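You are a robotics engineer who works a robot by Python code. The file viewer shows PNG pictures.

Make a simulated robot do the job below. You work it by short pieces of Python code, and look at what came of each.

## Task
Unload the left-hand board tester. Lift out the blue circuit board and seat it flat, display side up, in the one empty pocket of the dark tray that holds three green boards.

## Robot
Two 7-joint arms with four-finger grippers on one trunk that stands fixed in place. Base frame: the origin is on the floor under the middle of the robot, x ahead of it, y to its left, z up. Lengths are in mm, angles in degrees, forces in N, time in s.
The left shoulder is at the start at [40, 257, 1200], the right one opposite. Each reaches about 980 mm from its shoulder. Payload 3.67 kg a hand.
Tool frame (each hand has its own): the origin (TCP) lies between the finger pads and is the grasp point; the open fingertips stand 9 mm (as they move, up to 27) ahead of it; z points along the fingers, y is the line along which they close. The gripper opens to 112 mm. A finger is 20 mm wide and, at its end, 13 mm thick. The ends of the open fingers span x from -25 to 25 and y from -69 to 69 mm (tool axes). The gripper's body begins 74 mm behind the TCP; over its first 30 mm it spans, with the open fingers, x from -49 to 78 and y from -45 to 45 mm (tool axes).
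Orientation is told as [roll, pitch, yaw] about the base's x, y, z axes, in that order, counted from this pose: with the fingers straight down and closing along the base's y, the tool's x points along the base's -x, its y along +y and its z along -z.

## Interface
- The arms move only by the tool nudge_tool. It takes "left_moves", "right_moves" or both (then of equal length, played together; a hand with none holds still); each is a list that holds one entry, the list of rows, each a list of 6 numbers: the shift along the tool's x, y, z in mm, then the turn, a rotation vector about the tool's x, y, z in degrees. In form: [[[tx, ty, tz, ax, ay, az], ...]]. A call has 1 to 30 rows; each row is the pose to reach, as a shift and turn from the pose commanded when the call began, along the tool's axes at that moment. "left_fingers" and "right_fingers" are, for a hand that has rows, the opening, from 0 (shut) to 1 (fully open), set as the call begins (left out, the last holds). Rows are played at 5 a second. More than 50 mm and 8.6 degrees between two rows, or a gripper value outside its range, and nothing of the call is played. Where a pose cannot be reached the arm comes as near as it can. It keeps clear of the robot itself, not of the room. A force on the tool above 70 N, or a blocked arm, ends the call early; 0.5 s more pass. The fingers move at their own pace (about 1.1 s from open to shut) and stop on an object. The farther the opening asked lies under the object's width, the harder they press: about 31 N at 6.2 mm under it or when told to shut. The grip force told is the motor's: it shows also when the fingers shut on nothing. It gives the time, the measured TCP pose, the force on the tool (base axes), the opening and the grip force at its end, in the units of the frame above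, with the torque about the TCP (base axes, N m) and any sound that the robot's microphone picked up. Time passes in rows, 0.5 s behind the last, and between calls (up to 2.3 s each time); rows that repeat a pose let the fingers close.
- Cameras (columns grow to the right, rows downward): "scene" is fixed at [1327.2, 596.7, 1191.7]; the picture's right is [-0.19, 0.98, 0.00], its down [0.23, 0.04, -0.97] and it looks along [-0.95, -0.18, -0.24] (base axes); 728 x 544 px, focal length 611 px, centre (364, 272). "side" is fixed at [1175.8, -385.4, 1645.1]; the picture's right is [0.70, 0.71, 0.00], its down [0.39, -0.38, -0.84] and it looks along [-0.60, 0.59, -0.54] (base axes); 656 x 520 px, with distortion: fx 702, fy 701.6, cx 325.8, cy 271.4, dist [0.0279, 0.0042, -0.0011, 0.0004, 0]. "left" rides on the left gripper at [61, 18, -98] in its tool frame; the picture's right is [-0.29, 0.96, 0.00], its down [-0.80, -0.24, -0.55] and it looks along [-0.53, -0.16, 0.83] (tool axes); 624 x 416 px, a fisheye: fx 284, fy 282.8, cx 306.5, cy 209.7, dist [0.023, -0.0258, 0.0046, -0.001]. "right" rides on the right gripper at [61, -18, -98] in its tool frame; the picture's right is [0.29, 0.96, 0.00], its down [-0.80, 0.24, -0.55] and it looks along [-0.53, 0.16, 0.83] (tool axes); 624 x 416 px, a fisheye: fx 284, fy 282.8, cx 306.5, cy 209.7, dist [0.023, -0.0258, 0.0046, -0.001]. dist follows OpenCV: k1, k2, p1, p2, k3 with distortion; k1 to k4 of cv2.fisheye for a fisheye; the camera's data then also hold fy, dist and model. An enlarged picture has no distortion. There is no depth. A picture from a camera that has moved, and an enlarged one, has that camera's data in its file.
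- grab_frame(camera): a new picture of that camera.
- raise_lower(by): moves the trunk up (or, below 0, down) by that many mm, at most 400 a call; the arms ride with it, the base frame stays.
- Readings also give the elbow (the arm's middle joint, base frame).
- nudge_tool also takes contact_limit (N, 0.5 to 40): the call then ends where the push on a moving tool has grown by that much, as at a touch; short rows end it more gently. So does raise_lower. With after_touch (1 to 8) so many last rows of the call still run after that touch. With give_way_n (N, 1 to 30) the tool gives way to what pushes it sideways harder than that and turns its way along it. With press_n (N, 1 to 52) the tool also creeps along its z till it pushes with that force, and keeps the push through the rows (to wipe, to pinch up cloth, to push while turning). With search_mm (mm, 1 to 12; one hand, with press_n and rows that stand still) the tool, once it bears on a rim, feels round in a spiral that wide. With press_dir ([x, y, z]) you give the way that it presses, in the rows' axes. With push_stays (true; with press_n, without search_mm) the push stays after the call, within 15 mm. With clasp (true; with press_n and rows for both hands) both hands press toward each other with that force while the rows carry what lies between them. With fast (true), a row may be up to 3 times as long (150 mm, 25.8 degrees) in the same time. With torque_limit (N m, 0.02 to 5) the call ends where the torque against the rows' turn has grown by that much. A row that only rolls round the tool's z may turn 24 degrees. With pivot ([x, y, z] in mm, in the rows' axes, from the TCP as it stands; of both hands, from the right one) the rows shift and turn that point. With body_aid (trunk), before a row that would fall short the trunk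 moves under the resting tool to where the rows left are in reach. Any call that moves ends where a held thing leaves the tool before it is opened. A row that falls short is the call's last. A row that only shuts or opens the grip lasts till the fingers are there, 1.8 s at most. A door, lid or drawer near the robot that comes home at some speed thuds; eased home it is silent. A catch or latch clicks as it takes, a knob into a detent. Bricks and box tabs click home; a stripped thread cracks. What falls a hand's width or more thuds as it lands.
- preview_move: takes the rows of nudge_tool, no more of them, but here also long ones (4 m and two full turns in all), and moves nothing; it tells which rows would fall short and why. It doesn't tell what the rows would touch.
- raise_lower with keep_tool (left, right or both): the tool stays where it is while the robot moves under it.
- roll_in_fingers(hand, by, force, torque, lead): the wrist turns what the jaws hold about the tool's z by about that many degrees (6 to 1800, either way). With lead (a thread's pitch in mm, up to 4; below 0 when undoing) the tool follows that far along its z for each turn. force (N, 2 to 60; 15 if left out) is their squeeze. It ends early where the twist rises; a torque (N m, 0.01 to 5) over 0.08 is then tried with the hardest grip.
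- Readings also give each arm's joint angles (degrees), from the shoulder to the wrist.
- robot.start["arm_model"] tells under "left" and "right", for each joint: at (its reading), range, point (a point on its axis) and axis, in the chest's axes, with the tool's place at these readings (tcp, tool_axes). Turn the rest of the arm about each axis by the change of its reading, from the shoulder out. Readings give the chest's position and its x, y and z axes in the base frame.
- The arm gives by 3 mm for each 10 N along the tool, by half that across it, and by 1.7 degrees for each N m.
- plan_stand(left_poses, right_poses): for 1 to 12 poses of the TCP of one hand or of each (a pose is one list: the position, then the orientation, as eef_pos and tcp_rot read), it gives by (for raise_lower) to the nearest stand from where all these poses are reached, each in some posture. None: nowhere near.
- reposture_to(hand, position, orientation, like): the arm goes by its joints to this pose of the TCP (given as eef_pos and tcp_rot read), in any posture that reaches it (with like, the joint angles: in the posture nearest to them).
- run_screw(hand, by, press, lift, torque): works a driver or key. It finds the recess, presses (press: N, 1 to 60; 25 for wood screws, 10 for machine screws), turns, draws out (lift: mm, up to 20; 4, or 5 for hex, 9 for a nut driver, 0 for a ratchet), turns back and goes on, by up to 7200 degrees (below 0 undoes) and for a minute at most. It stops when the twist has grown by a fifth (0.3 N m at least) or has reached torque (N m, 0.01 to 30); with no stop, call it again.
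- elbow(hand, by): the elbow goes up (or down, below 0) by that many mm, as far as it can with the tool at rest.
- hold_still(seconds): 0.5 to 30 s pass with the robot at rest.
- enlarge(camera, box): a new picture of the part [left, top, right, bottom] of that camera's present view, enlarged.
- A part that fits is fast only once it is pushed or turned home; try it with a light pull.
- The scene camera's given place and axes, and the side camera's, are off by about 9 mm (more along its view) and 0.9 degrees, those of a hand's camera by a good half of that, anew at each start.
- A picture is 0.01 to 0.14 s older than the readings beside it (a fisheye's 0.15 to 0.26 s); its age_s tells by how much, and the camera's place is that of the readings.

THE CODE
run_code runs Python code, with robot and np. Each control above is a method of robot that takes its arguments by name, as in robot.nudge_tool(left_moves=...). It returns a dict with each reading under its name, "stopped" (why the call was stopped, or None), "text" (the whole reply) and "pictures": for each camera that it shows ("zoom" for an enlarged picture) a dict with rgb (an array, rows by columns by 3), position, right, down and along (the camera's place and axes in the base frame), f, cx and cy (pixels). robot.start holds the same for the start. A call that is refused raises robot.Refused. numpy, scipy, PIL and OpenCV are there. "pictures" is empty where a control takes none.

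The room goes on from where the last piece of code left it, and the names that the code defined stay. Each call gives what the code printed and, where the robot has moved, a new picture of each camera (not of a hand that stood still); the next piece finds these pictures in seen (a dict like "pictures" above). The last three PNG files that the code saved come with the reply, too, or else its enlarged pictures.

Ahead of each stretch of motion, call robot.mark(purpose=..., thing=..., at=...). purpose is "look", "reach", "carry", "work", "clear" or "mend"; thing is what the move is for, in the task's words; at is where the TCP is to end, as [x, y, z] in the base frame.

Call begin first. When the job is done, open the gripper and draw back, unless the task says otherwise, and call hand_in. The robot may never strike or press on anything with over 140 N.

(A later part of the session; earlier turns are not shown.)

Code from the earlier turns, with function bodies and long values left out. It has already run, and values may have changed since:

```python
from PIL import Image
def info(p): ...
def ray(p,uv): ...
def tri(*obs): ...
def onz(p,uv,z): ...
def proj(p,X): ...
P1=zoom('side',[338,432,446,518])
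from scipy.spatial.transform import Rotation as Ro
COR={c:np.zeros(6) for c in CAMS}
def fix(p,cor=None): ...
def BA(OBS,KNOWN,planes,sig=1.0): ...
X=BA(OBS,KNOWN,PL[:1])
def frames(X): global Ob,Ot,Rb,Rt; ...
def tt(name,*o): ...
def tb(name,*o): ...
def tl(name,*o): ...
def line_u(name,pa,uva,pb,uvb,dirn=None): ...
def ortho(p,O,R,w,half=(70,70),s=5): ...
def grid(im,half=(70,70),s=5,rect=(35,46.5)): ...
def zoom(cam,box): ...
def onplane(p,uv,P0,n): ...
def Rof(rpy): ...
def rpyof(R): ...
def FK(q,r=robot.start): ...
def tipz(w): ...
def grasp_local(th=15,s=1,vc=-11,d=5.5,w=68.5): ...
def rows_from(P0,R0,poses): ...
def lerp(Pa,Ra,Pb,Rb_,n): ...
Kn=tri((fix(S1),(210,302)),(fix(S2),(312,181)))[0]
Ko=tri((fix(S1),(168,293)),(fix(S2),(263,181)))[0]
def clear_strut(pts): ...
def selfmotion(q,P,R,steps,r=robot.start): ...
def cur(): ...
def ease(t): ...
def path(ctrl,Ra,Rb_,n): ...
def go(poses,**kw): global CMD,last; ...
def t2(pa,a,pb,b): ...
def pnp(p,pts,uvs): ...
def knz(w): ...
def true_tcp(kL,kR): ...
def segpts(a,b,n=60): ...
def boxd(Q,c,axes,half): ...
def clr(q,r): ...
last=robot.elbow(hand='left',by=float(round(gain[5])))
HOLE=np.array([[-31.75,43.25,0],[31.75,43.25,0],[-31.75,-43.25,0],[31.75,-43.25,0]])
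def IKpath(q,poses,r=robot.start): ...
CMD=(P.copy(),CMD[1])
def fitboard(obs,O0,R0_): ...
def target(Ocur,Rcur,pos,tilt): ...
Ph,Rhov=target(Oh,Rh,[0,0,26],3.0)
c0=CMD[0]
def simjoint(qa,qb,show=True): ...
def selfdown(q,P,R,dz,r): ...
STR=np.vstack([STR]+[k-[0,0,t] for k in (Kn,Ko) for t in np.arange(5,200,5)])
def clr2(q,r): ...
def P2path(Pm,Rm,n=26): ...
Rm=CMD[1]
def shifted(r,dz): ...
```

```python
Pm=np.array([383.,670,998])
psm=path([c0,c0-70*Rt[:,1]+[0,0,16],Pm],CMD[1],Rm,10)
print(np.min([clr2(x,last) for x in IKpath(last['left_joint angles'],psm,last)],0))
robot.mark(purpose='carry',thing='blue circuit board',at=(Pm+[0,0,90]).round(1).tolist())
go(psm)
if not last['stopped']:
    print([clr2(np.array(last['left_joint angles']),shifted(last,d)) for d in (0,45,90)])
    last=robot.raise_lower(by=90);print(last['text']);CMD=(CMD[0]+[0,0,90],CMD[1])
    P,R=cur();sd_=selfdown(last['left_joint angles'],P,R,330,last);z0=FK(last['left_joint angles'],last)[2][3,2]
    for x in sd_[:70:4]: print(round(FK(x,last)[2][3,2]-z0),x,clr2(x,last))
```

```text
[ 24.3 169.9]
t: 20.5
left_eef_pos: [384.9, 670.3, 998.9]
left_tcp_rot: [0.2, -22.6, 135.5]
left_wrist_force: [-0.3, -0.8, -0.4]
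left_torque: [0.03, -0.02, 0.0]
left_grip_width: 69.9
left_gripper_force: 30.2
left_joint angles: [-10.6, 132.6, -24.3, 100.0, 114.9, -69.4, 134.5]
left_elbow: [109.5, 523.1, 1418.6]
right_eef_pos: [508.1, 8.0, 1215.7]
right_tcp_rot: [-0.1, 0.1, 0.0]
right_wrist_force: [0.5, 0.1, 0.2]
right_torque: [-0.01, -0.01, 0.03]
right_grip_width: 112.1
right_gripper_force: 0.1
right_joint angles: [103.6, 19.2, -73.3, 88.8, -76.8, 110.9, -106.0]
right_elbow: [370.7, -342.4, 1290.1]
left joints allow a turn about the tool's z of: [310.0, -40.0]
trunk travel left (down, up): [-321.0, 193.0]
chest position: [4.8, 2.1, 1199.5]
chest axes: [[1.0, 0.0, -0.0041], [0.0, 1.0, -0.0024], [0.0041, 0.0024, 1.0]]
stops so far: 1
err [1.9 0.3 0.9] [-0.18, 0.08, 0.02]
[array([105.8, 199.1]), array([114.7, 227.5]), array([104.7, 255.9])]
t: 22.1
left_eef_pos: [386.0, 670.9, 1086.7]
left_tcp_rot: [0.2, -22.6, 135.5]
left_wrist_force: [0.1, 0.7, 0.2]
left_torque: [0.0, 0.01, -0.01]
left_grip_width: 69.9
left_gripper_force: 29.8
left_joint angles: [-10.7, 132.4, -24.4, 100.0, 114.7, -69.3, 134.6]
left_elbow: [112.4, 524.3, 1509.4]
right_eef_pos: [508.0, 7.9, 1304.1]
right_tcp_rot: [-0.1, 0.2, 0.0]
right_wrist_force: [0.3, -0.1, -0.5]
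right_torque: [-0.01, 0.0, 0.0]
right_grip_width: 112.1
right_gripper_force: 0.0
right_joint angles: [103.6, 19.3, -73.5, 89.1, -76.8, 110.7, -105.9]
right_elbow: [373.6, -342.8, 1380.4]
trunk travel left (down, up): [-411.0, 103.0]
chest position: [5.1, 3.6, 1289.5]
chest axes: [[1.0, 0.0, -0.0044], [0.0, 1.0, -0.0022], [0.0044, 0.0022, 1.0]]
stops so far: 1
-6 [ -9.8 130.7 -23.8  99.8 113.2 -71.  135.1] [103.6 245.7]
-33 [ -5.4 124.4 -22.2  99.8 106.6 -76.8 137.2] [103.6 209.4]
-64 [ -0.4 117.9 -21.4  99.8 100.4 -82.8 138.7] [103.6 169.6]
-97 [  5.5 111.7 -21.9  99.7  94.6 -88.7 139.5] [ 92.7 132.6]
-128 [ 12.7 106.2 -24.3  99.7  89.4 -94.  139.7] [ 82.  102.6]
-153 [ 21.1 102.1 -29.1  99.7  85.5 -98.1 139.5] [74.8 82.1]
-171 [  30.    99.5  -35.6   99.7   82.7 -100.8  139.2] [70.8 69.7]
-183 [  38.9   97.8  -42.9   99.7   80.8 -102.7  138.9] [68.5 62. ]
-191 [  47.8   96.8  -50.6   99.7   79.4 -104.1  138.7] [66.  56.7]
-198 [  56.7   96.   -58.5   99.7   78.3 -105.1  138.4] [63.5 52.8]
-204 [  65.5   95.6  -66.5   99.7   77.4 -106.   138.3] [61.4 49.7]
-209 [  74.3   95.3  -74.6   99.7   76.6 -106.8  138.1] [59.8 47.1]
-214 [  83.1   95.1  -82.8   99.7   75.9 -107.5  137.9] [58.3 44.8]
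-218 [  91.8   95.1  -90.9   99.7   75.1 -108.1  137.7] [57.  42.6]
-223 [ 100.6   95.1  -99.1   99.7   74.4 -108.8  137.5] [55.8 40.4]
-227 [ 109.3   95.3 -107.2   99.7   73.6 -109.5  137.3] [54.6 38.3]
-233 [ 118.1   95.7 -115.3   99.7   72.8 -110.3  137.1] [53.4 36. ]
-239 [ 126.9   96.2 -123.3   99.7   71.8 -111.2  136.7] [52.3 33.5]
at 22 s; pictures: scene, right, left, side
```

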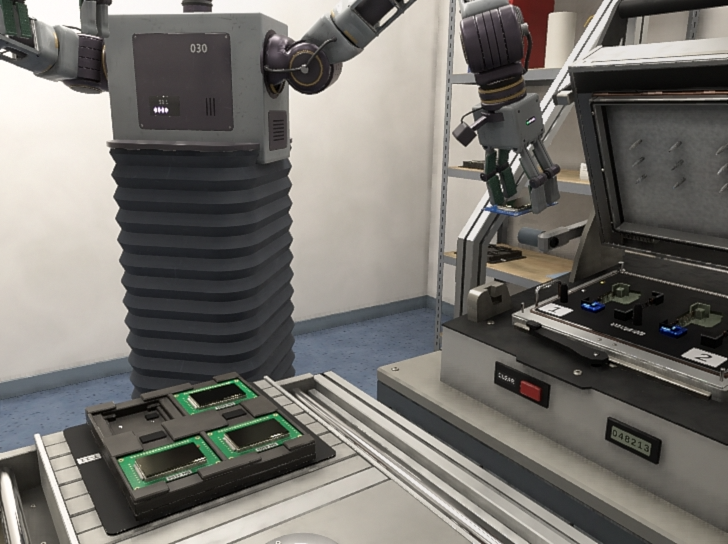

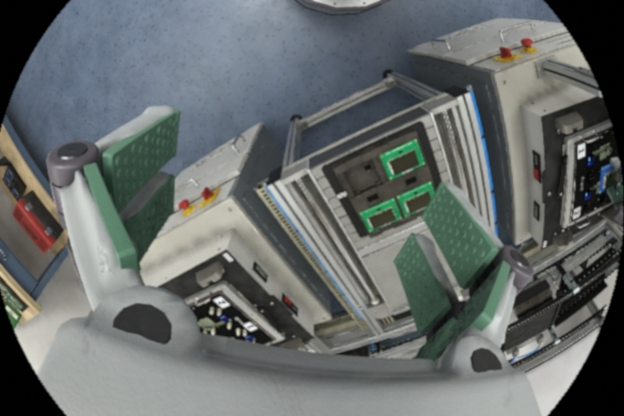

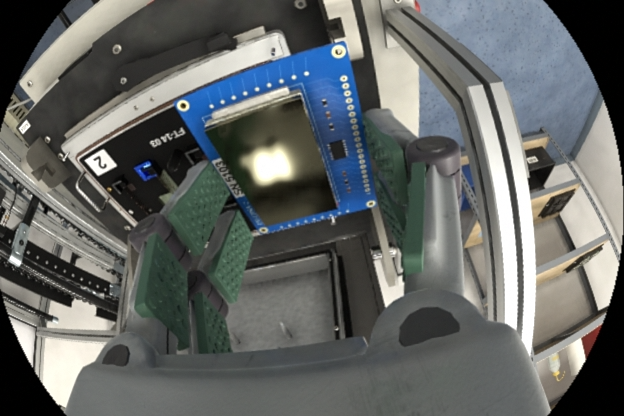

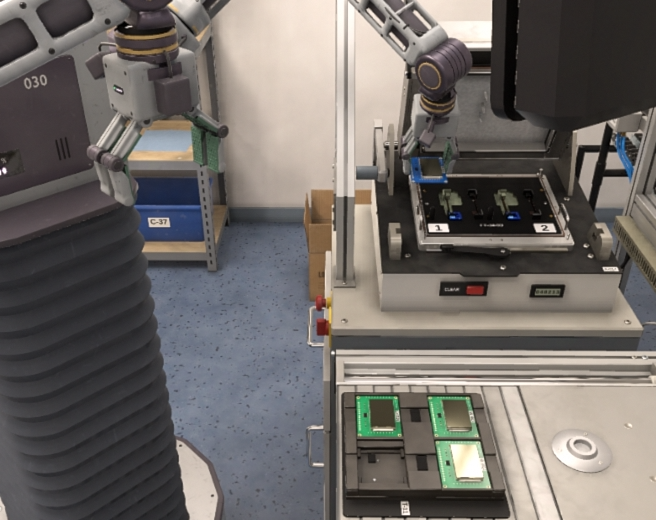

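```python
robot.mark(purpose='carry',thing='blue circuit board',at=(Ph-[0,0,21]).round(1).tolist())
last=robot.elbow(hand='left',by=-198);print(last['text'])
CMD=(cur()[0],CMD[1])
ps=path([CMD[0],CMD[0]-130*Rt[:,1]-[0,0,30],Ph+[0,0,70]+70*Rt[:,1],Ph],CMD[1],Rhov,24)
print(np.linalg.norm(np.diff([CMD[0]]+[p for p,_ in ps],axis=0),axis=1).max())
qs=IKpath(last['left_joint angles'],ps,last)
for (p,_),x in list(zip(ps,qs))[1::2]: print((p-Ob)@Rt,x,clr2(x,last),FK(x,last)[2][3],FK(x,last)[2][5])
print(robot.preview_move(left_moves=[rows_from(*CMD,ps+[(Ph-[0,0,25],Rhov)])])['text'])
```

```text
t: 25.6
left_eef_pos: [386.7, 670.2, 1088.2]
left_tcp_rot: [0.2, -22.6, 135.5]
left_wrist_force: [0.5, 0.3, -1.0]
left_torque: [-0.04, 0.0, 0.01]
left_grip_width: 69.9
left_gripper_force: 30.2
left_joint angles: [45.2, 97.2, -48.1, 100.0, 79.7, -103.6, 138.9]
left_elbow: [41.3, 607.1, 1322.5]
right_eef_pos: [506.7, 7.8, 1305.0]
right_tcp_rot: [-0.1, 0.1, 0.0]
right_wrist_force: [0.0, -0.4, -1.0]
right_torque: [0.01, 0.0, 0.03]
right_grip_width: 112.1
right_gripper_force: 0.0
right_joint angles: [103.6, 19.3, -73.4, 89.0, -76.7, 110.8, -106.0]
right_elbow: [373.6, -342.8, 1380.4]
trunk travel left (down, up): [-411.0, 103.0]
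chest position: [4.6, 4.0, 1289.4]
chest axes: [[1.0, 0.0, -0.004], [0.0, 1.0, -0.0025], [0.004, 0.0025, 1.0]]
stops so far: 1
45.981042188757925
[-100.3 -135.9  165. ] [  45.3   95.8  -47.6   99.7   79.2 -104.5  139.5] [66.9 54.7] [  47.  610. 1314.] [ 447.4  604.5 1295.8]
[-102.  -160.2  158.9] [  45.6   92.2  -46.7   99.6   77.7 -106.4  141.7] [65.9 47.1] [  62.8  610.1 1299. ] [ 462.9  586.8 1290. ]
[-107.7 -202.9  147. ] [  46.4   85.8  -45.9   99.3   75.  -109.5  145.6] [68.9 44.3] [  90.9  606.8 1272.9] [ 488.2  553.6 1278.7]
[-119.2 -264.3  128.5] [  48.2   76.6  -46.2   98.2   71.2 -113.1  150.8] [84.5 51.5] [ 132.7  594.4 1237.4] [ 522.4  503.4 1260.9]
[-136.5 -340.5  103.5] [  50.9   65.2  -48.2   95.1   66.8 -115.9  156.4] [103.5  64.8] [ 185.   566.9 1200. ] [ 563.   438.7 1236.6]
[-157.2 -424.    73.8] [  53.8   52.9  -51.5   88.9   62.2 -116.6  161. ] [145.5  97.1] [ 239.2  523.2 1169.1] [ 606.1  366.6 1207.7]
[-177.9 -504.8   42.3] [  56.6   41.   -55.1   79.7   58.1 -115.1  163.6] [215.3 141.1] [ 286.3  468.4 1149.7] [ 647.3  296.4 1176.9]
[-195.2 -573.4   12.2] [  59.1   30.2  -58.1   68.3   54.8 -111.7  164.1] [282.9 188.6] [ 321.4  411.2 1141.9] [ 682.5  237.2 1147.5]
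[-206.7 -623.9  -13.6] [  61.4   21.3  -60.2   56.6   52.5 -107.6  163. ] [338.3 233.8] [ 344.2  359.7 1142.6] [ 708.9  194.6 1122.3]
[-212.4 -655.2  -33. ] [  63.2   14.7  -61.4   46.2   51.2 -103.7  161. ] [378.4 271.4] [ 357.1  319.5 1147.4] [ 726.1  169.4 1103.3]
[-214.1 -670.7  -45.1] [  64.4   10.5  -62.1   38.9   50.5 -100.8  159.2] [402.8 295.9] [ 363.2  294.  1152.4] [ 735.3  158.  1091.6]
[-214.2 -675.1  -49.3] [ 64.9   9.1 -62.3  36.2  50.3 -99.7 158.5] [410.9 303. ] [ 364.9  285.  1154.5] [ 738.1  155.  1087.5]
every row is in reach
at 26 s; pictures: scene, side
```

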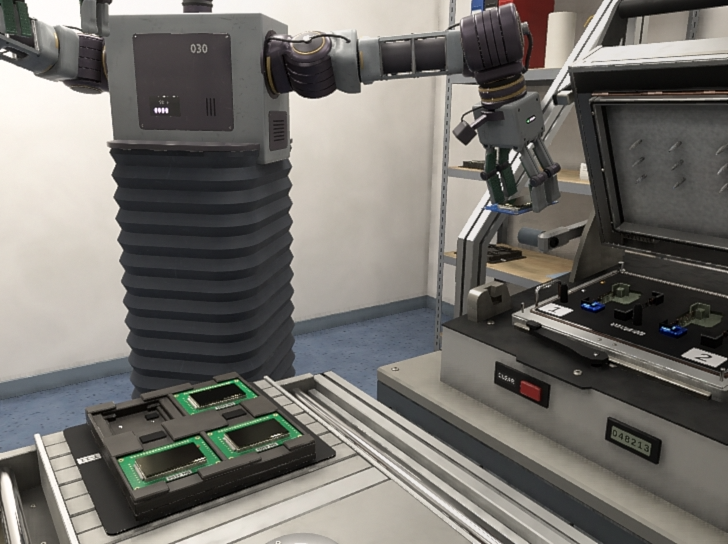

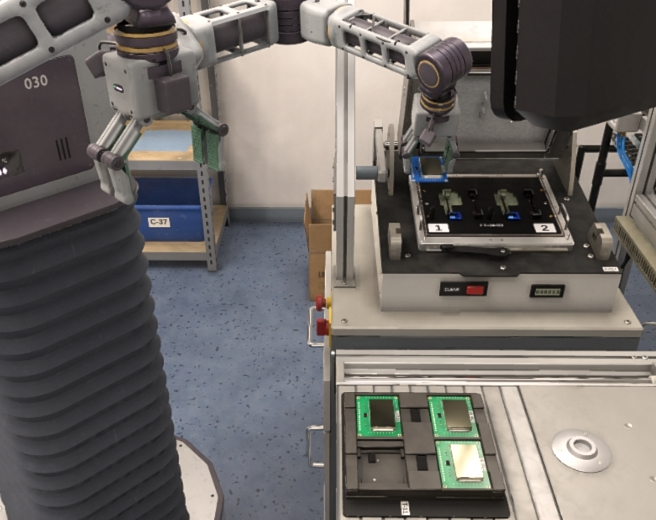

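```python
robot.mark(purpose='carry',thing='blue circuit board',at=(Ph-[0,0,21]).round(1).tolist())
go(ps)
H7=zoom('left',[140,5,470,335]);G17=zoom('side',[335,415,443,501]);G18=zoom('scene',[70,355,200,455])
```

```text
t: 31.5
left_eef_pos: [693.4, 203.1, 873.0]
left_tcp_rot: [-0.1, -18.2, 135.2]
left_wrist_force: [-0.8, -0.4, -0.6]
left_torque: [0.01, -0.02, 0.02]
left_grip_width: 69.9
left_gripper_force: 30.4
left_joint angles: [65.1, 10.0, -63.9, 37.8, 51.9, -99.6, 159.1]
left_elbow: [365.3, 292.2, 1154.7]
right_eef_pos: [507.2, 6.0, 1304.8]
right_tcp_rot: [-0.1, 0.1, 0.0]
right_wrist_force: [-0.1, 0.6, -0.3]
right_torque: [0.0, -0.03, -0.01]
right_grip_width: 112.1
right_gripper_force: 0.1
right_joint angles: [103.8, 19.1, -73.3, 89.1, -76.6, 110.9, -105.6]
right_elbow: [368.4, -341.2, 1381.9]
left joints allow a turn about the tool's z of: [330.0, -10.0]
trunk travel left (down, up): [-411.0, 103.0]
chest position: [6.8, -0.1, 1289.2]
chest axes: [[1.0, 0.0, -0.0057], [0.0, 1.0, -0.0004], [0.0057, 0.0004, 1.0]]
stops so far: 1
err [-1.3 -0.7  1. ] [0.09, 0.04, -0.33]
at 31 s; pictures: scene, left, side, 084_zoom.png, 085_zoom.png, 086_zoom.png
```

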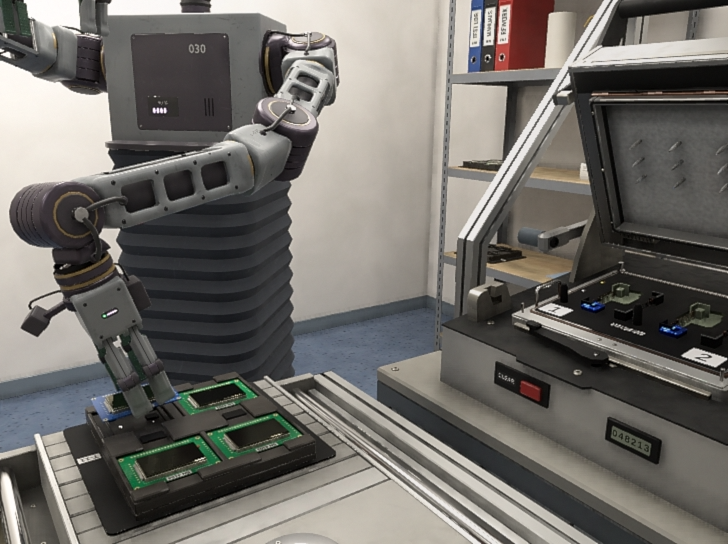

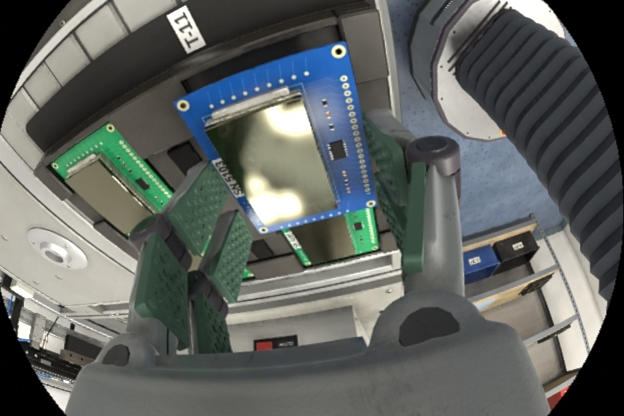

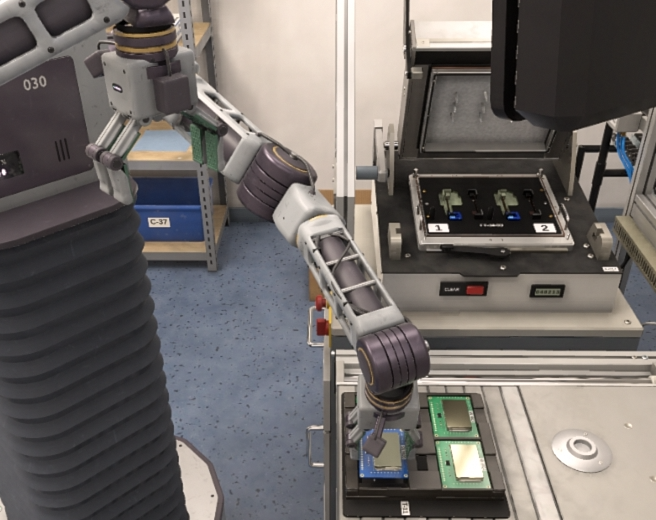

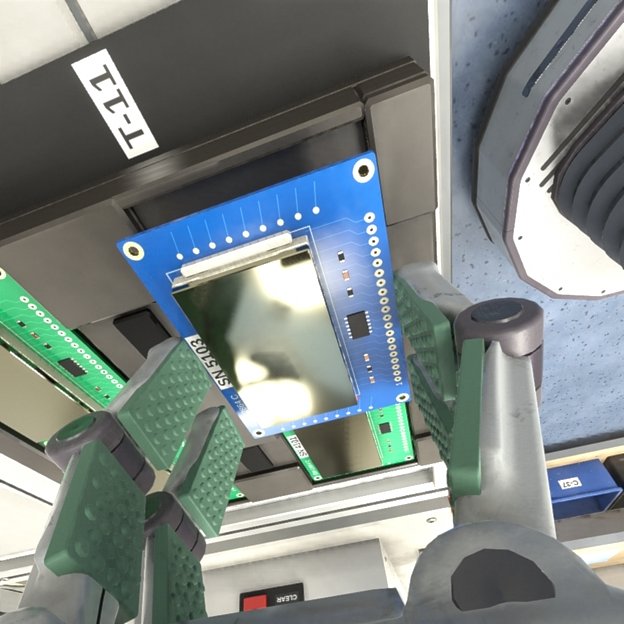

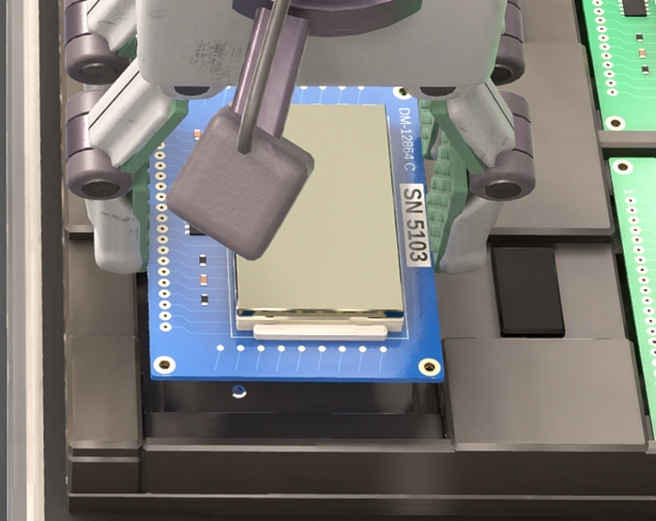

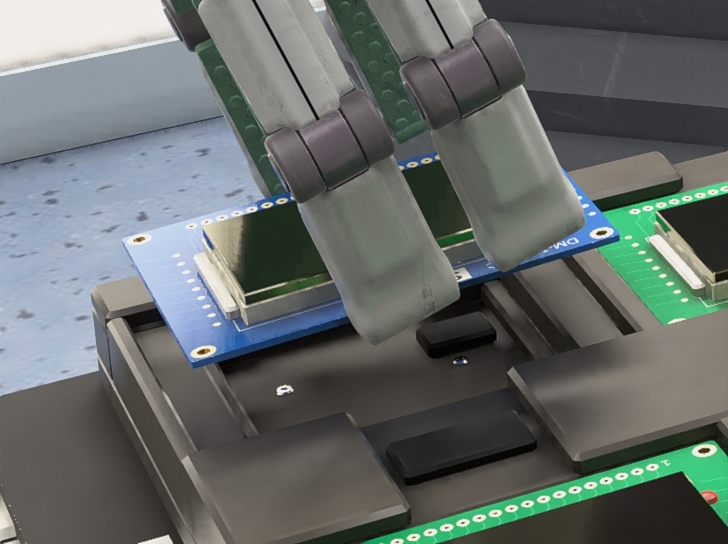

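```python
r7=last
def show(O,R): print('pos',np.round((O-Ot)@Rt,2).tolist(),'rot',np.round(Ro.from_matrix(Rt.T@R).as_rotvec(degrees=True),2).tolist())
Oh,Rh=fitboard([(G17,2,(164.5,365)),(G17,3,(429,366.5)),(G17,1,(402,91)),(G18,2,(139,239.5)),(G18,3,(203,352)),(G18,1,(601,233))],Ot+[0,0,26],Rt);show(Oh,Rh)
print('check 4TL',(t2(G17,(623,167),G18,(704,451))[0]-Ot)@Rt,(X['4TL']-Ot)@Rt)
print('check s2',(t2(G17,(238,391),G18,(284,390))[0]-Ot)@Rt,(X['s2']-Ot)@Rt)
# hand camera cross-check: camera from the held board, then tray features
qc=pnp(H7,HOLE@Rh.T+Oh,np.array([(403,398),(258,433),(363,171),(133,251)]))
for nm,uv,z in [('1TL',(409,457),0),('1TR',(317,477),0),('4BL',(1,273),0),('near-left corner',(362,121),3),('near-right corner',(131,207),3)]:
    print(nm,(onz(qc,uv,Ot[2]+z)-Ot)@Rt,(X[nm]-Ot)@Rt if nm in X else '')
qq=dict(qc);qq['cam']='none';COR['none']=np.zeros(6)
Image.fromarray(np.hstack([grid(ortho(p,Ot,Rt,3,(60,60),6),(60,60),6,(36.5,48)) for p in (P1,qq)])).save('o1.png')
```

```text
res [-0.4 -0.2  0.3  0.2  0.3  0.3 -0.3  0.2  0.6 -0.2 -0.1 -0.2]
pos [-0.25, -1.02, 25.39] rot [2.98, 0.01, -0.08]
check 4TL [90.3 43.2 -0.2] [90.3 43.2 -0. ]
check s2 [-12.1 -20.2 -13.2] [-12.1 -20.1 -13.3]
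pnp [4.54, -4.21, -1.22, -0.17, -0.22, -0.01] res [-0.4  0.1  0.4  0.   0.1 -0.1 -0.1 -0. ]
1TL [-32.4 143.2   0. ] [-31.8 145.1  -0.1]
1TR [ 31.2 143.3   0. ] [ 31.9 145.5   0. ]
4BL [ 89.4 -42.3   0. ] [ 90.3 -43.3  -0.1]
near-left corner [-35.9 -48.1   3. ] 
near-right corner [ 34.2 -48.1   3. ]
at 31 s; pictures: o1.png
```

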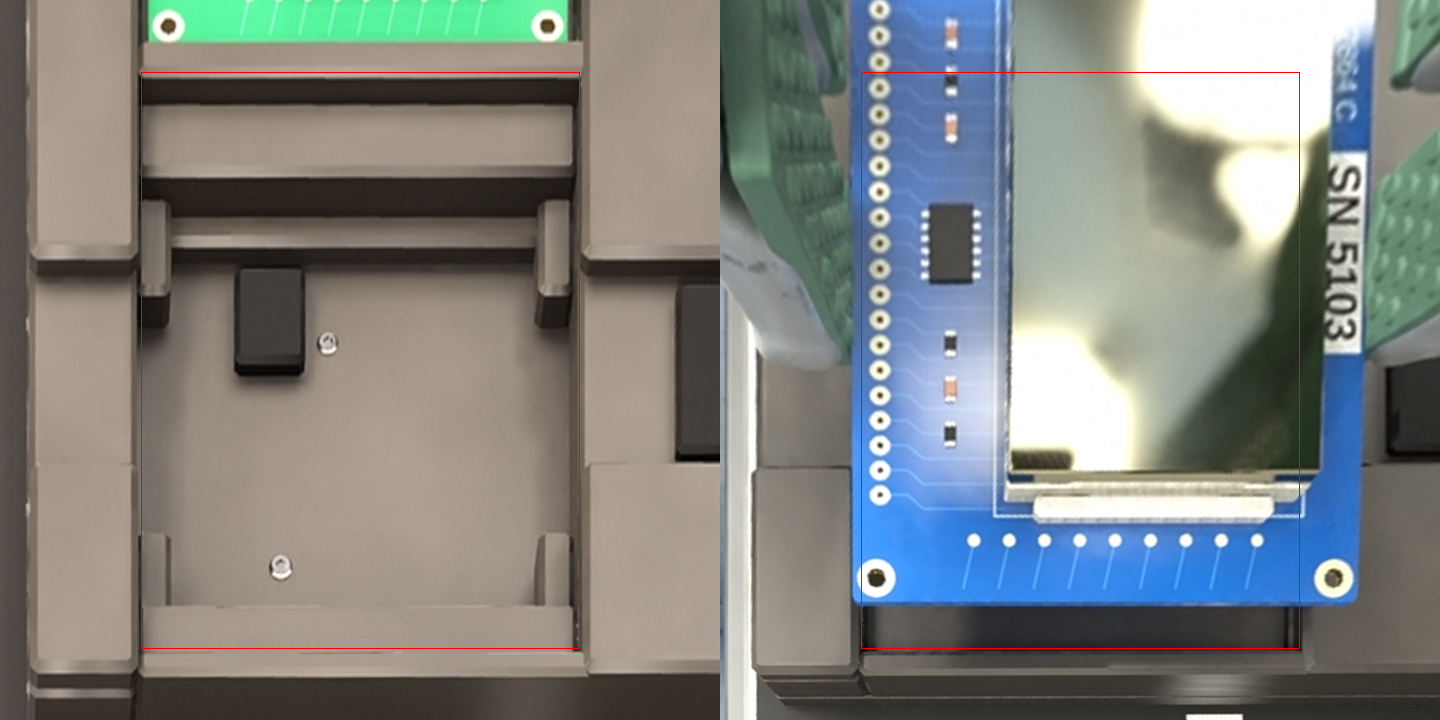

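```python
Pd,Rd=target(Oh,Rh,[0,0,5.2],3.0)
robot.mark(purpose='carry',thing='blue circuit board',at=Pd.round(1).tolist())
go(path([CMD[0],Pd+[0,0,8],Pd+[0,0,3],Pd],CMD[1],Rd,8),contact_limit=3)
H8=zoom('left',[140,5,470,335]);G19=zoom('side',[335,420,443,506]);G20=zoom('scene',[70,365,200,465])
```

```text
t: 33.5
left_eef_pos: [693.4, 204.5, 855.6]
left_tcp_rot: [0.0, -18.2, 135.2]
left_wrist_force: [0.4, -0.5, 0.2]
left_torque: [-0.05, -0.01, 0.01]
left_grip_width: 69.9
left_gripper_force: 29.6
left_joint angles: [64.5, 8.5, -63.9, 34.2, 51.1, -97.4, 157.8]
left_elbow: [366.2, 278.6, 1150.9]
right_eef_pos: [507.3, 6.0, 1304.8]
right_tcp_rot: [-0.1, 0.1, 0.0]
right_wrist_force: [0.6, 0.1, -0.1]
right_torque: [-0.02, 0.01, -0.02]
right_grip_width: 112.1
right_gripper_force: 0.1
right_joint angles: [103.8, 19.1, -73.3, 89.1, -76.6, 110.9, -105.6]
right_elbow: [368.4, -341.2, 1381.9]
left joints allow a turn about the tool's z of: [330.0, -20.0]
trunk travel left (down, up): [-411.0, 103.0]
chest position: [6.7, -0.2, 1289.2]
chest axes: [[1.0, 0.0, -0.0056], [0.0, 1.0, -0.0003], [0.0056, 0.0003, 1.0]]
stops so far: 1
stopped in row 8 (left hand): the force on the tool changed by as much as was asked; the commanded pose now lies on the row's line, as far along as the tool got
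err [-0.7 -0.2  3.8] [-0.0, 0.09, -0.39]
at 34 s; pictures: scene, left, side, 089_zoom.png, 090_zoom.png, 091_zoom.png
```

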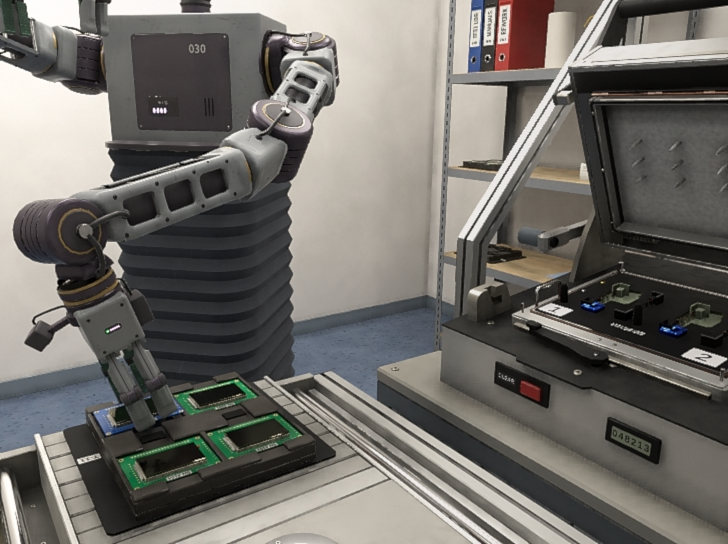

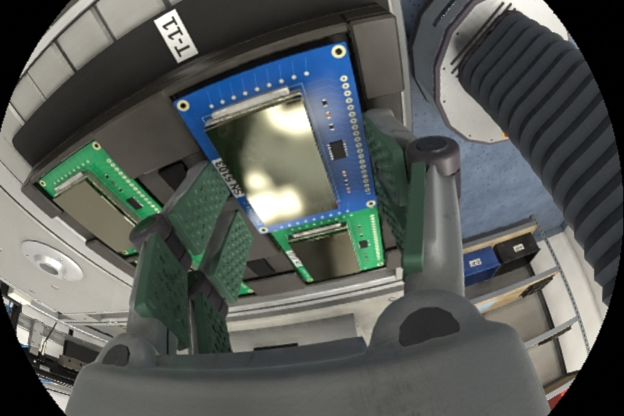

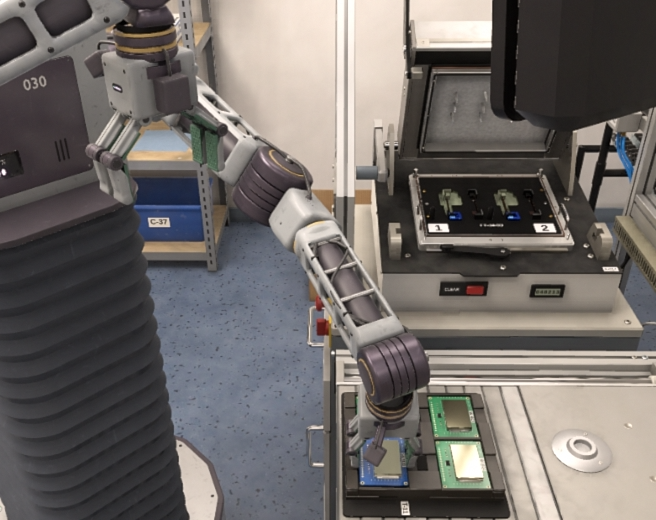

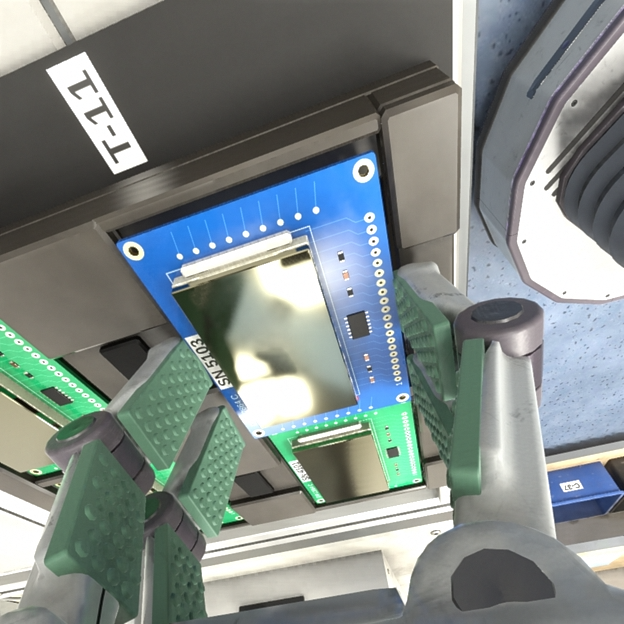

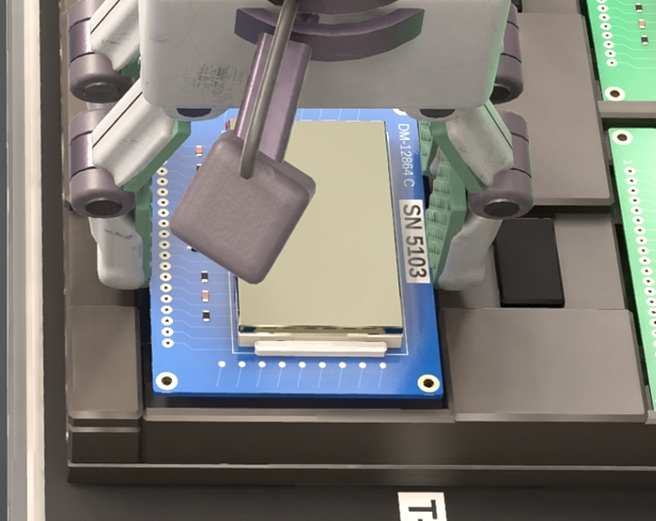

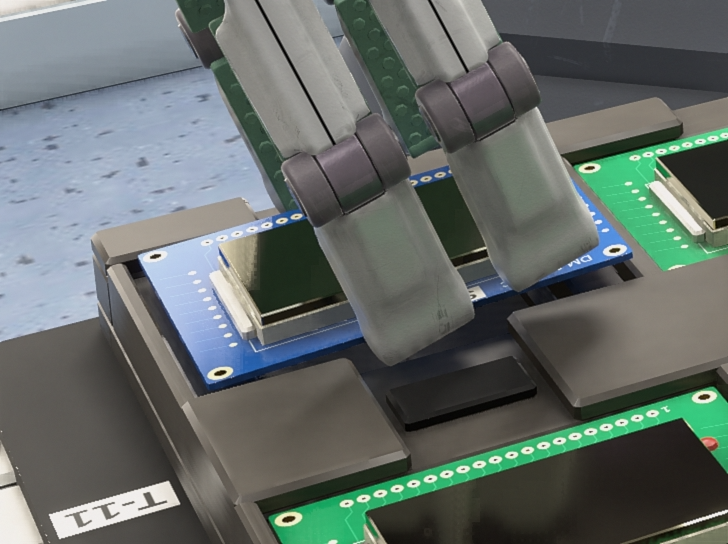

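```python
r8=last
Oh,Rh=fitboard([(G19,2,(166.5,380.5)),(G19,3,(428,382.5)),(G20,2,(155.5,256)),(G20,3,(220,373)),(G20,1,(615,250.5))],Ot+[0,0,8],Rt);show(Oh,Rh)
print('check 4TL',(t2(G19,(623,137),G20,(705,396))[0]-Ot)@Rt,(X['4TL']-Ot)@Rt)
for c in ([-35,-46.5,-1.6],[35,-46.5,-1.6],[35,46.5,-1.6],[-35,46.5,-1.6],[35,-10.2,-5.1]): print((Oh+Rh@c-Ot)@Rt)
N1=zoom('left',[320,30,440,150]);N2=zoom('left',[140,80,260,200]);N3=zoom('right',[320,135,400,215])
```

```text
res [-0.3 -0.5  0.3  0.1 -0.1  0.3  0.3 -0.1 -0.5  0.1]
pos [0.79, 0.66, 7.34] rot [2.95, 0.03, -0.21]
check 4TL [90.4 43.4 -0.2] [90.3 43.2 -0. ]
[-34.4 -45.6   3.4]
[ 35.6 -45.8   3.3]
[36.  47.1  8.1]
[-34.   47.3   8.2]
[35.7 -9.4  1.7]
at 34 s; pictures: 093_zoom.png, 094_zoom.png, 095_zoom.png
```

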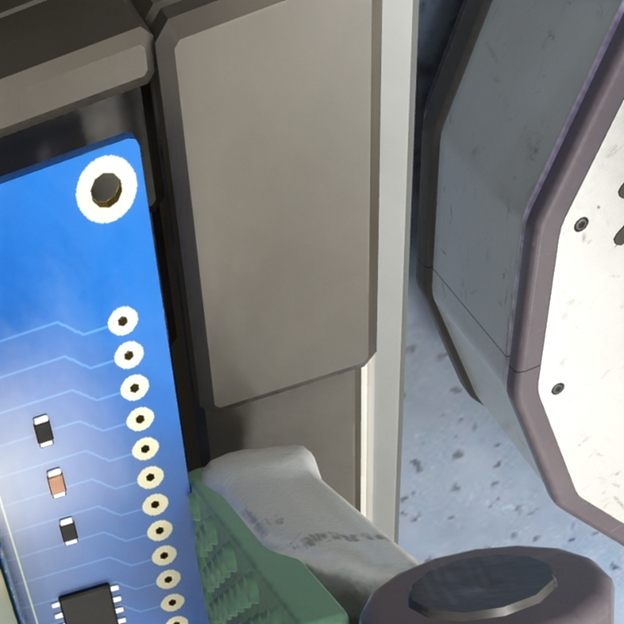

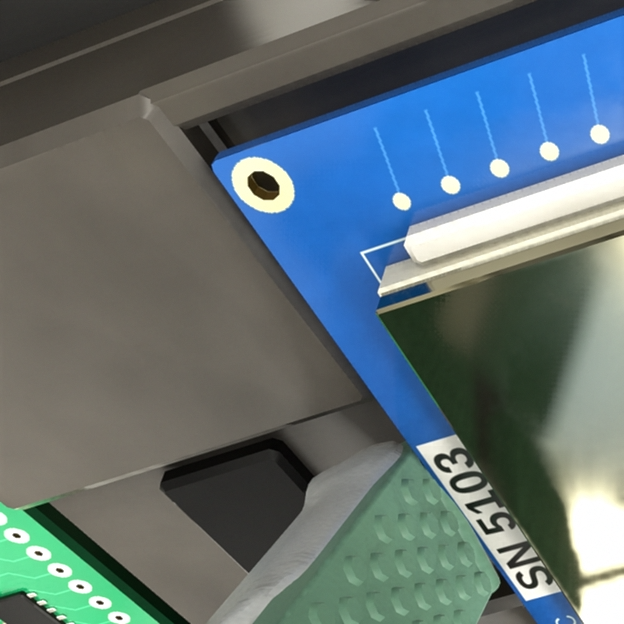

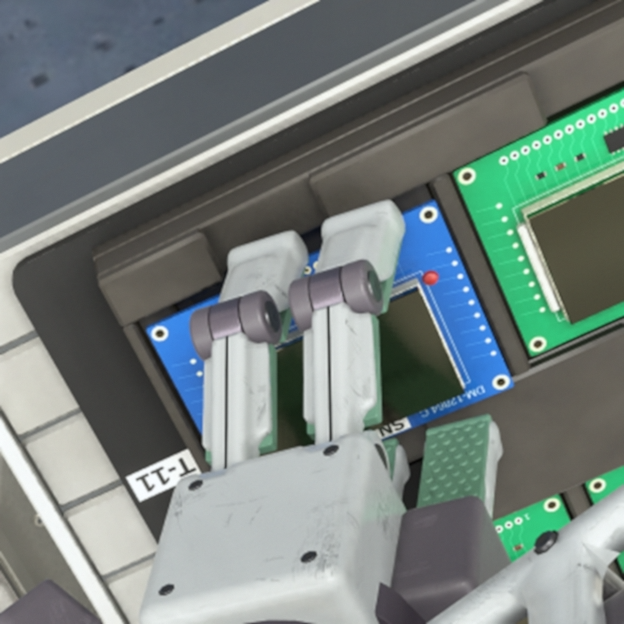

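```python
Pd,Rd=target(Oh,Rh,[0,0,4.8],3.0)
c=CMD[0];lat=Pd-c;lat[2]=0
ps=[(c+lat+[0,0,0.2],Rd)]+[(c+lat+(Pd-c-lat)*t,Rd) for t in (0.2,0.5,0.8,1)]
robot.mark(purpose='carry',thing='blue circuit board',at=Pd.round(1).tolist())
go(ps,contact_limit=3)
H9=zoom('left',[140,5,470,335]);G21=zoom('side',[335,420,443,506]);G22=zoom('scene',[70,365,200,465])
```

```text
t: 35.0
left_eef_pos: [693.2, 202.6, 856.1]
left_tcp_rot: [0.1, -18.3, 135.8]
left_wrist_force: [-2.0, -0.1, 1.0]
left_torque: [0.01, -0.03, -0.02]
left_grip_width: 69.9
left_gripper_force: 30.2
left_joint angles: [64.5, 8.2, -63.7, 34.0, 51.1, -97.4, 158.3]
left_elbow: [363.2, 277.6, 1151.3]
right_eef_pos: [507.2, 5.9, 1304.8]
right_tcp_rot: [-0.1, 0.1, 0.0]
right_wrist_force: [-0.5, -0.2, -0.3]
right_torque: [0.0, -0.01, -0.01]
right_grip_width: 112.1
right_gripper_force: 0.0
right_joint angles: [103.8, 19.1, -73.3, 89.0, -76.6, 110.9, -105.6]
right_elbow: [368.4, -341.2, 1381.9]
left joints allow a turn about the tool's z of: [330.0, -10.0]
trunk travel left (down, up): [-411.0, 103.0]
chest position: [6.5, -0.3, 1289.2]
chest axes: [[1.0, 0.0, -0.0054], [0.0, 1.0, -0.0002], [0.0054, 0.0002, 1.0]]
stops so far: 1
stopped in row 5 (left hand): the force on the tool changed by as much as was asked; the commanded pose now lies on the row's line, as far along as the tool got
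err [-0.1 -0.8  3. ] [-0.06, 0.13, 0.42]
at 35 s; pictures: scene, side, 097_zoom.png, 098_zoom.png, 099_zoom.png
```

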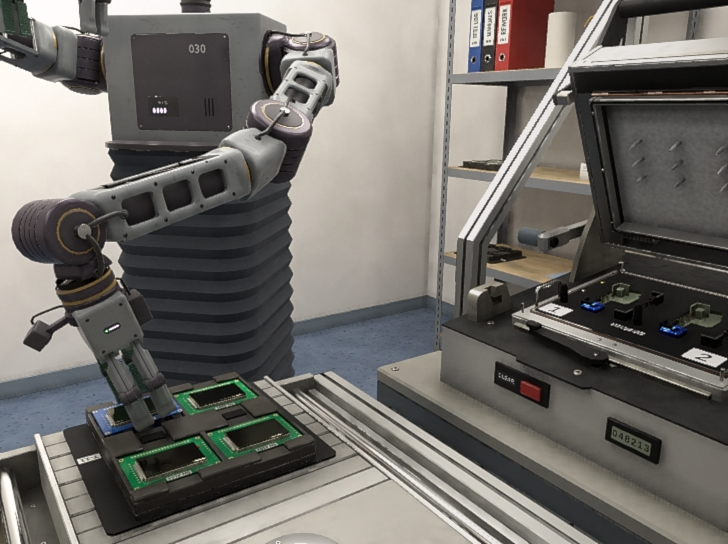

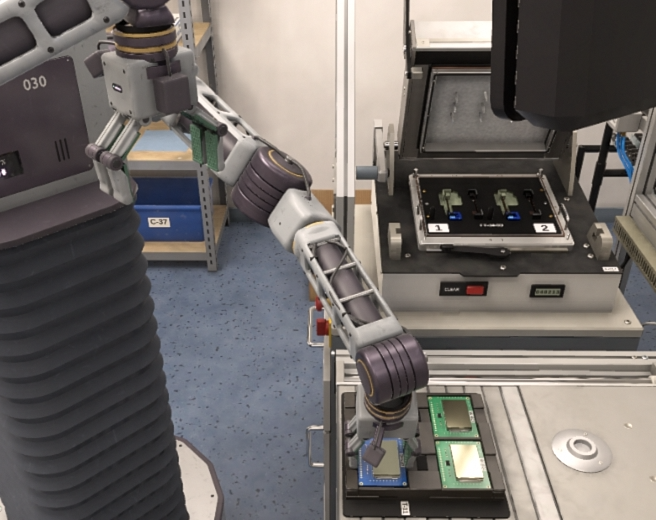

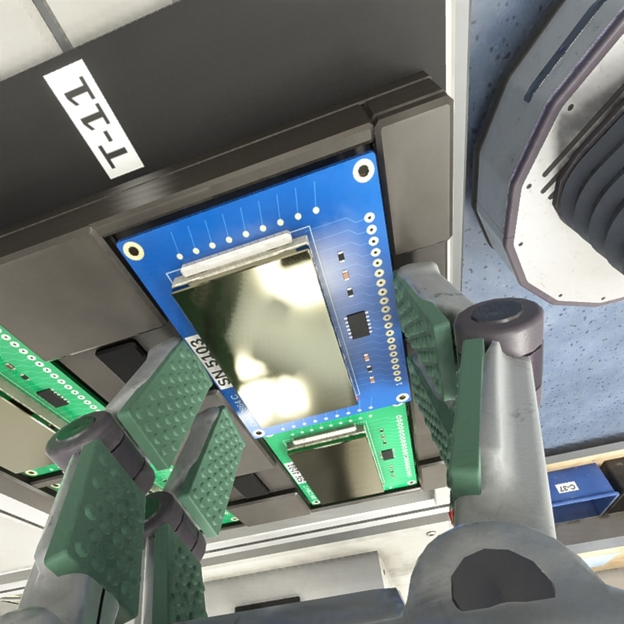

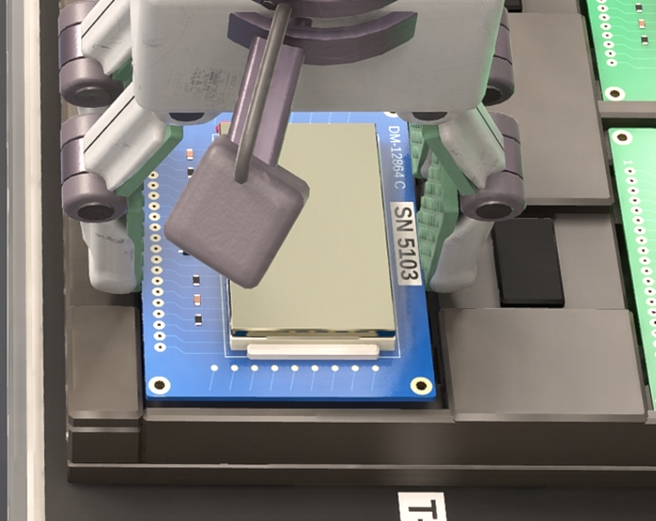

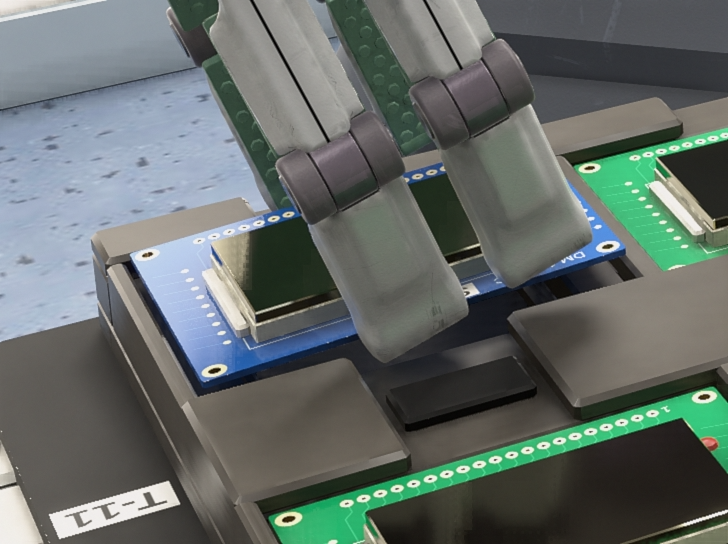

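```python
r9=last
Oh,Rh=fitboard([(G21,2,(159.5,385)),(G21,3,(421.5,385)),(G22,2,(147,255)),(G22,3,(214.5,371)),(G22,1,(608.5,246.5))],Ot+[0,0,8],Rt);show(Oh,Rh)
for c in ([-35,-46.5,-1.6],[35,-46.5,-1.6],[35,46.5,-1.6],[-35,46.5,-1.6],[35,-10.2,-5.1]): print((Oh+Rh@c-Ot)@Rt)
N1=zoom('left',[320,30,440,150]);N4=zoom('scene',[110,395,190,455]);N5=zoom('side',[345,450,415,505])
```

```text
res [-0.  -0.3  0.1  0.   0.2  0.1  0.6 -0.1 -1.   0.1]
pos [-1.38, -0.42, 7.36] rot [3.03, 0.1, 0.45]
[-36.  -47.    3.4]
[ 34.  -46.5   3.2]
[33.3 46.4  8.2]
[-36.7  45.8   8.3]
[ 33.7 -10.1   1.7]
at 35 s; pictures: 101_zoom.png, 102_zoom.png, 103_zoom.png
```

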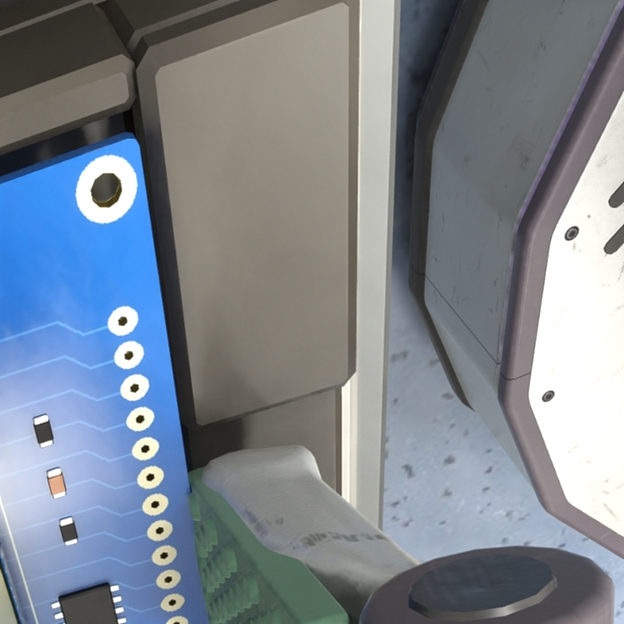

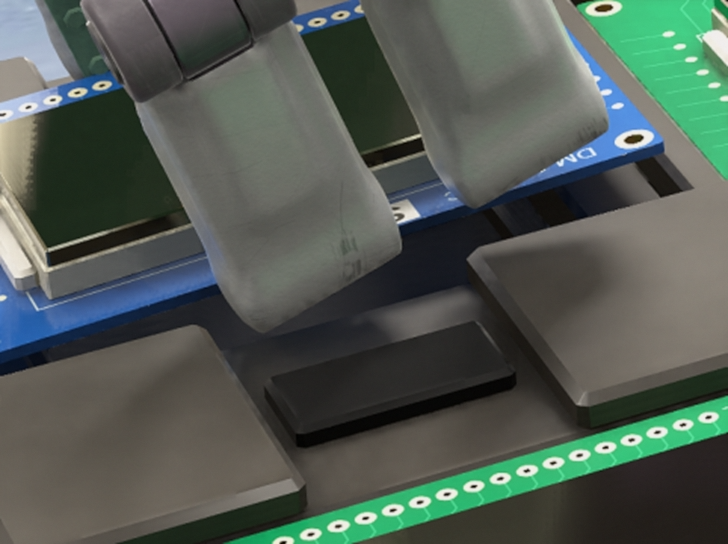

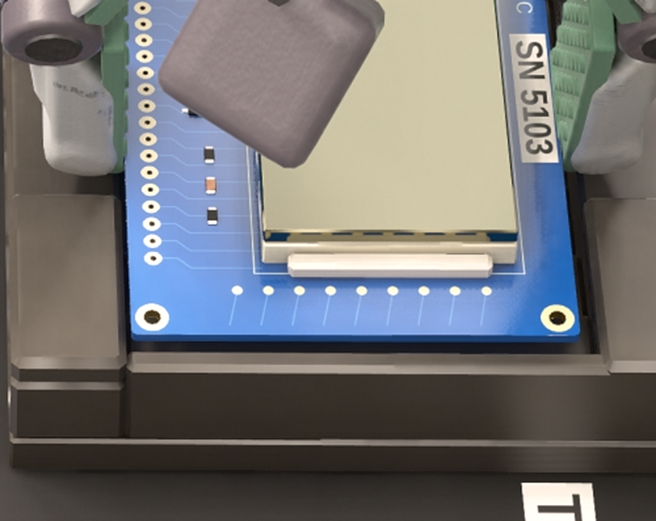

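```python
Pd,Rd=target(Oh,Rh,[-0.15,0,8.4],6.5)
robot.mark(purpose='carry',thing='blue circuit board',at=Pd.round(1).tolist())
P1_,R1_=target(Oh,Rh,[-0.15,0,8.3],3.3)
ps=[(P1_,R1_)]+lerp(P1_,R1_,Pd,Rd,3)
go(ps,contact_limit=4)
H10=zoom('left',[140,5,470,335]);G23=zoom('side',[335,420,443,506]);G24=zoom('scene',[70,365,200,465])
```

```text
t: 36.2
left_eef_pos: [698.0, 204.2, 857.2]
left_tcp_rot: [-0.3, -21.6, 135.6]
left_wrist_force: [-0.9, 1.0, 0.6]
left_torque: [0.07, -0.01, -0.02]
left_grip_width: 69.9
left_gripper_force: 30.5
left_joint angles: [67.9, 1.4, -65.0, 20.7, 49.8, -96.3, 153.8]
left_elbow: [372.6, 234.1, 1169.1]
right_eef_pos: [507.0, 5.5, 1305.0]
right_tcp_rot: [-0.1, 0.1, 0.0]
right_wrist_force: [0.0, -0.5, 0.0]
right_torque: [0.02, 0.01, -0.01]
right_grip_width: 112.1
right_gripper_force: 0.0
right_joint angles: [103.8, 19.1, -73.3, 89.1, -76.6, 110.9, -105.6]
right_elbow: [368.4, -341.2, 1381.9]
left joints allow a turn about the tool's z of: [320.0, -20.0]
trunk travel left (down, up): [-411.0, 103.0]
chest position: [6.8, -0.1, 1289.3]
chest axes: [[1.0, 0.0003, -0.0056], [-0.0003, 1.0, 0.0002], [0.0056, -0.0002, 1.0]]
stops so far: 1
err [ 3.2  1.5 -0.3] [0.08, -0.31, 0.1]
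at 36 s; pictures: scene, left, side, 105_zoom.png, 106_zoom.png, 107_zoom.png
```

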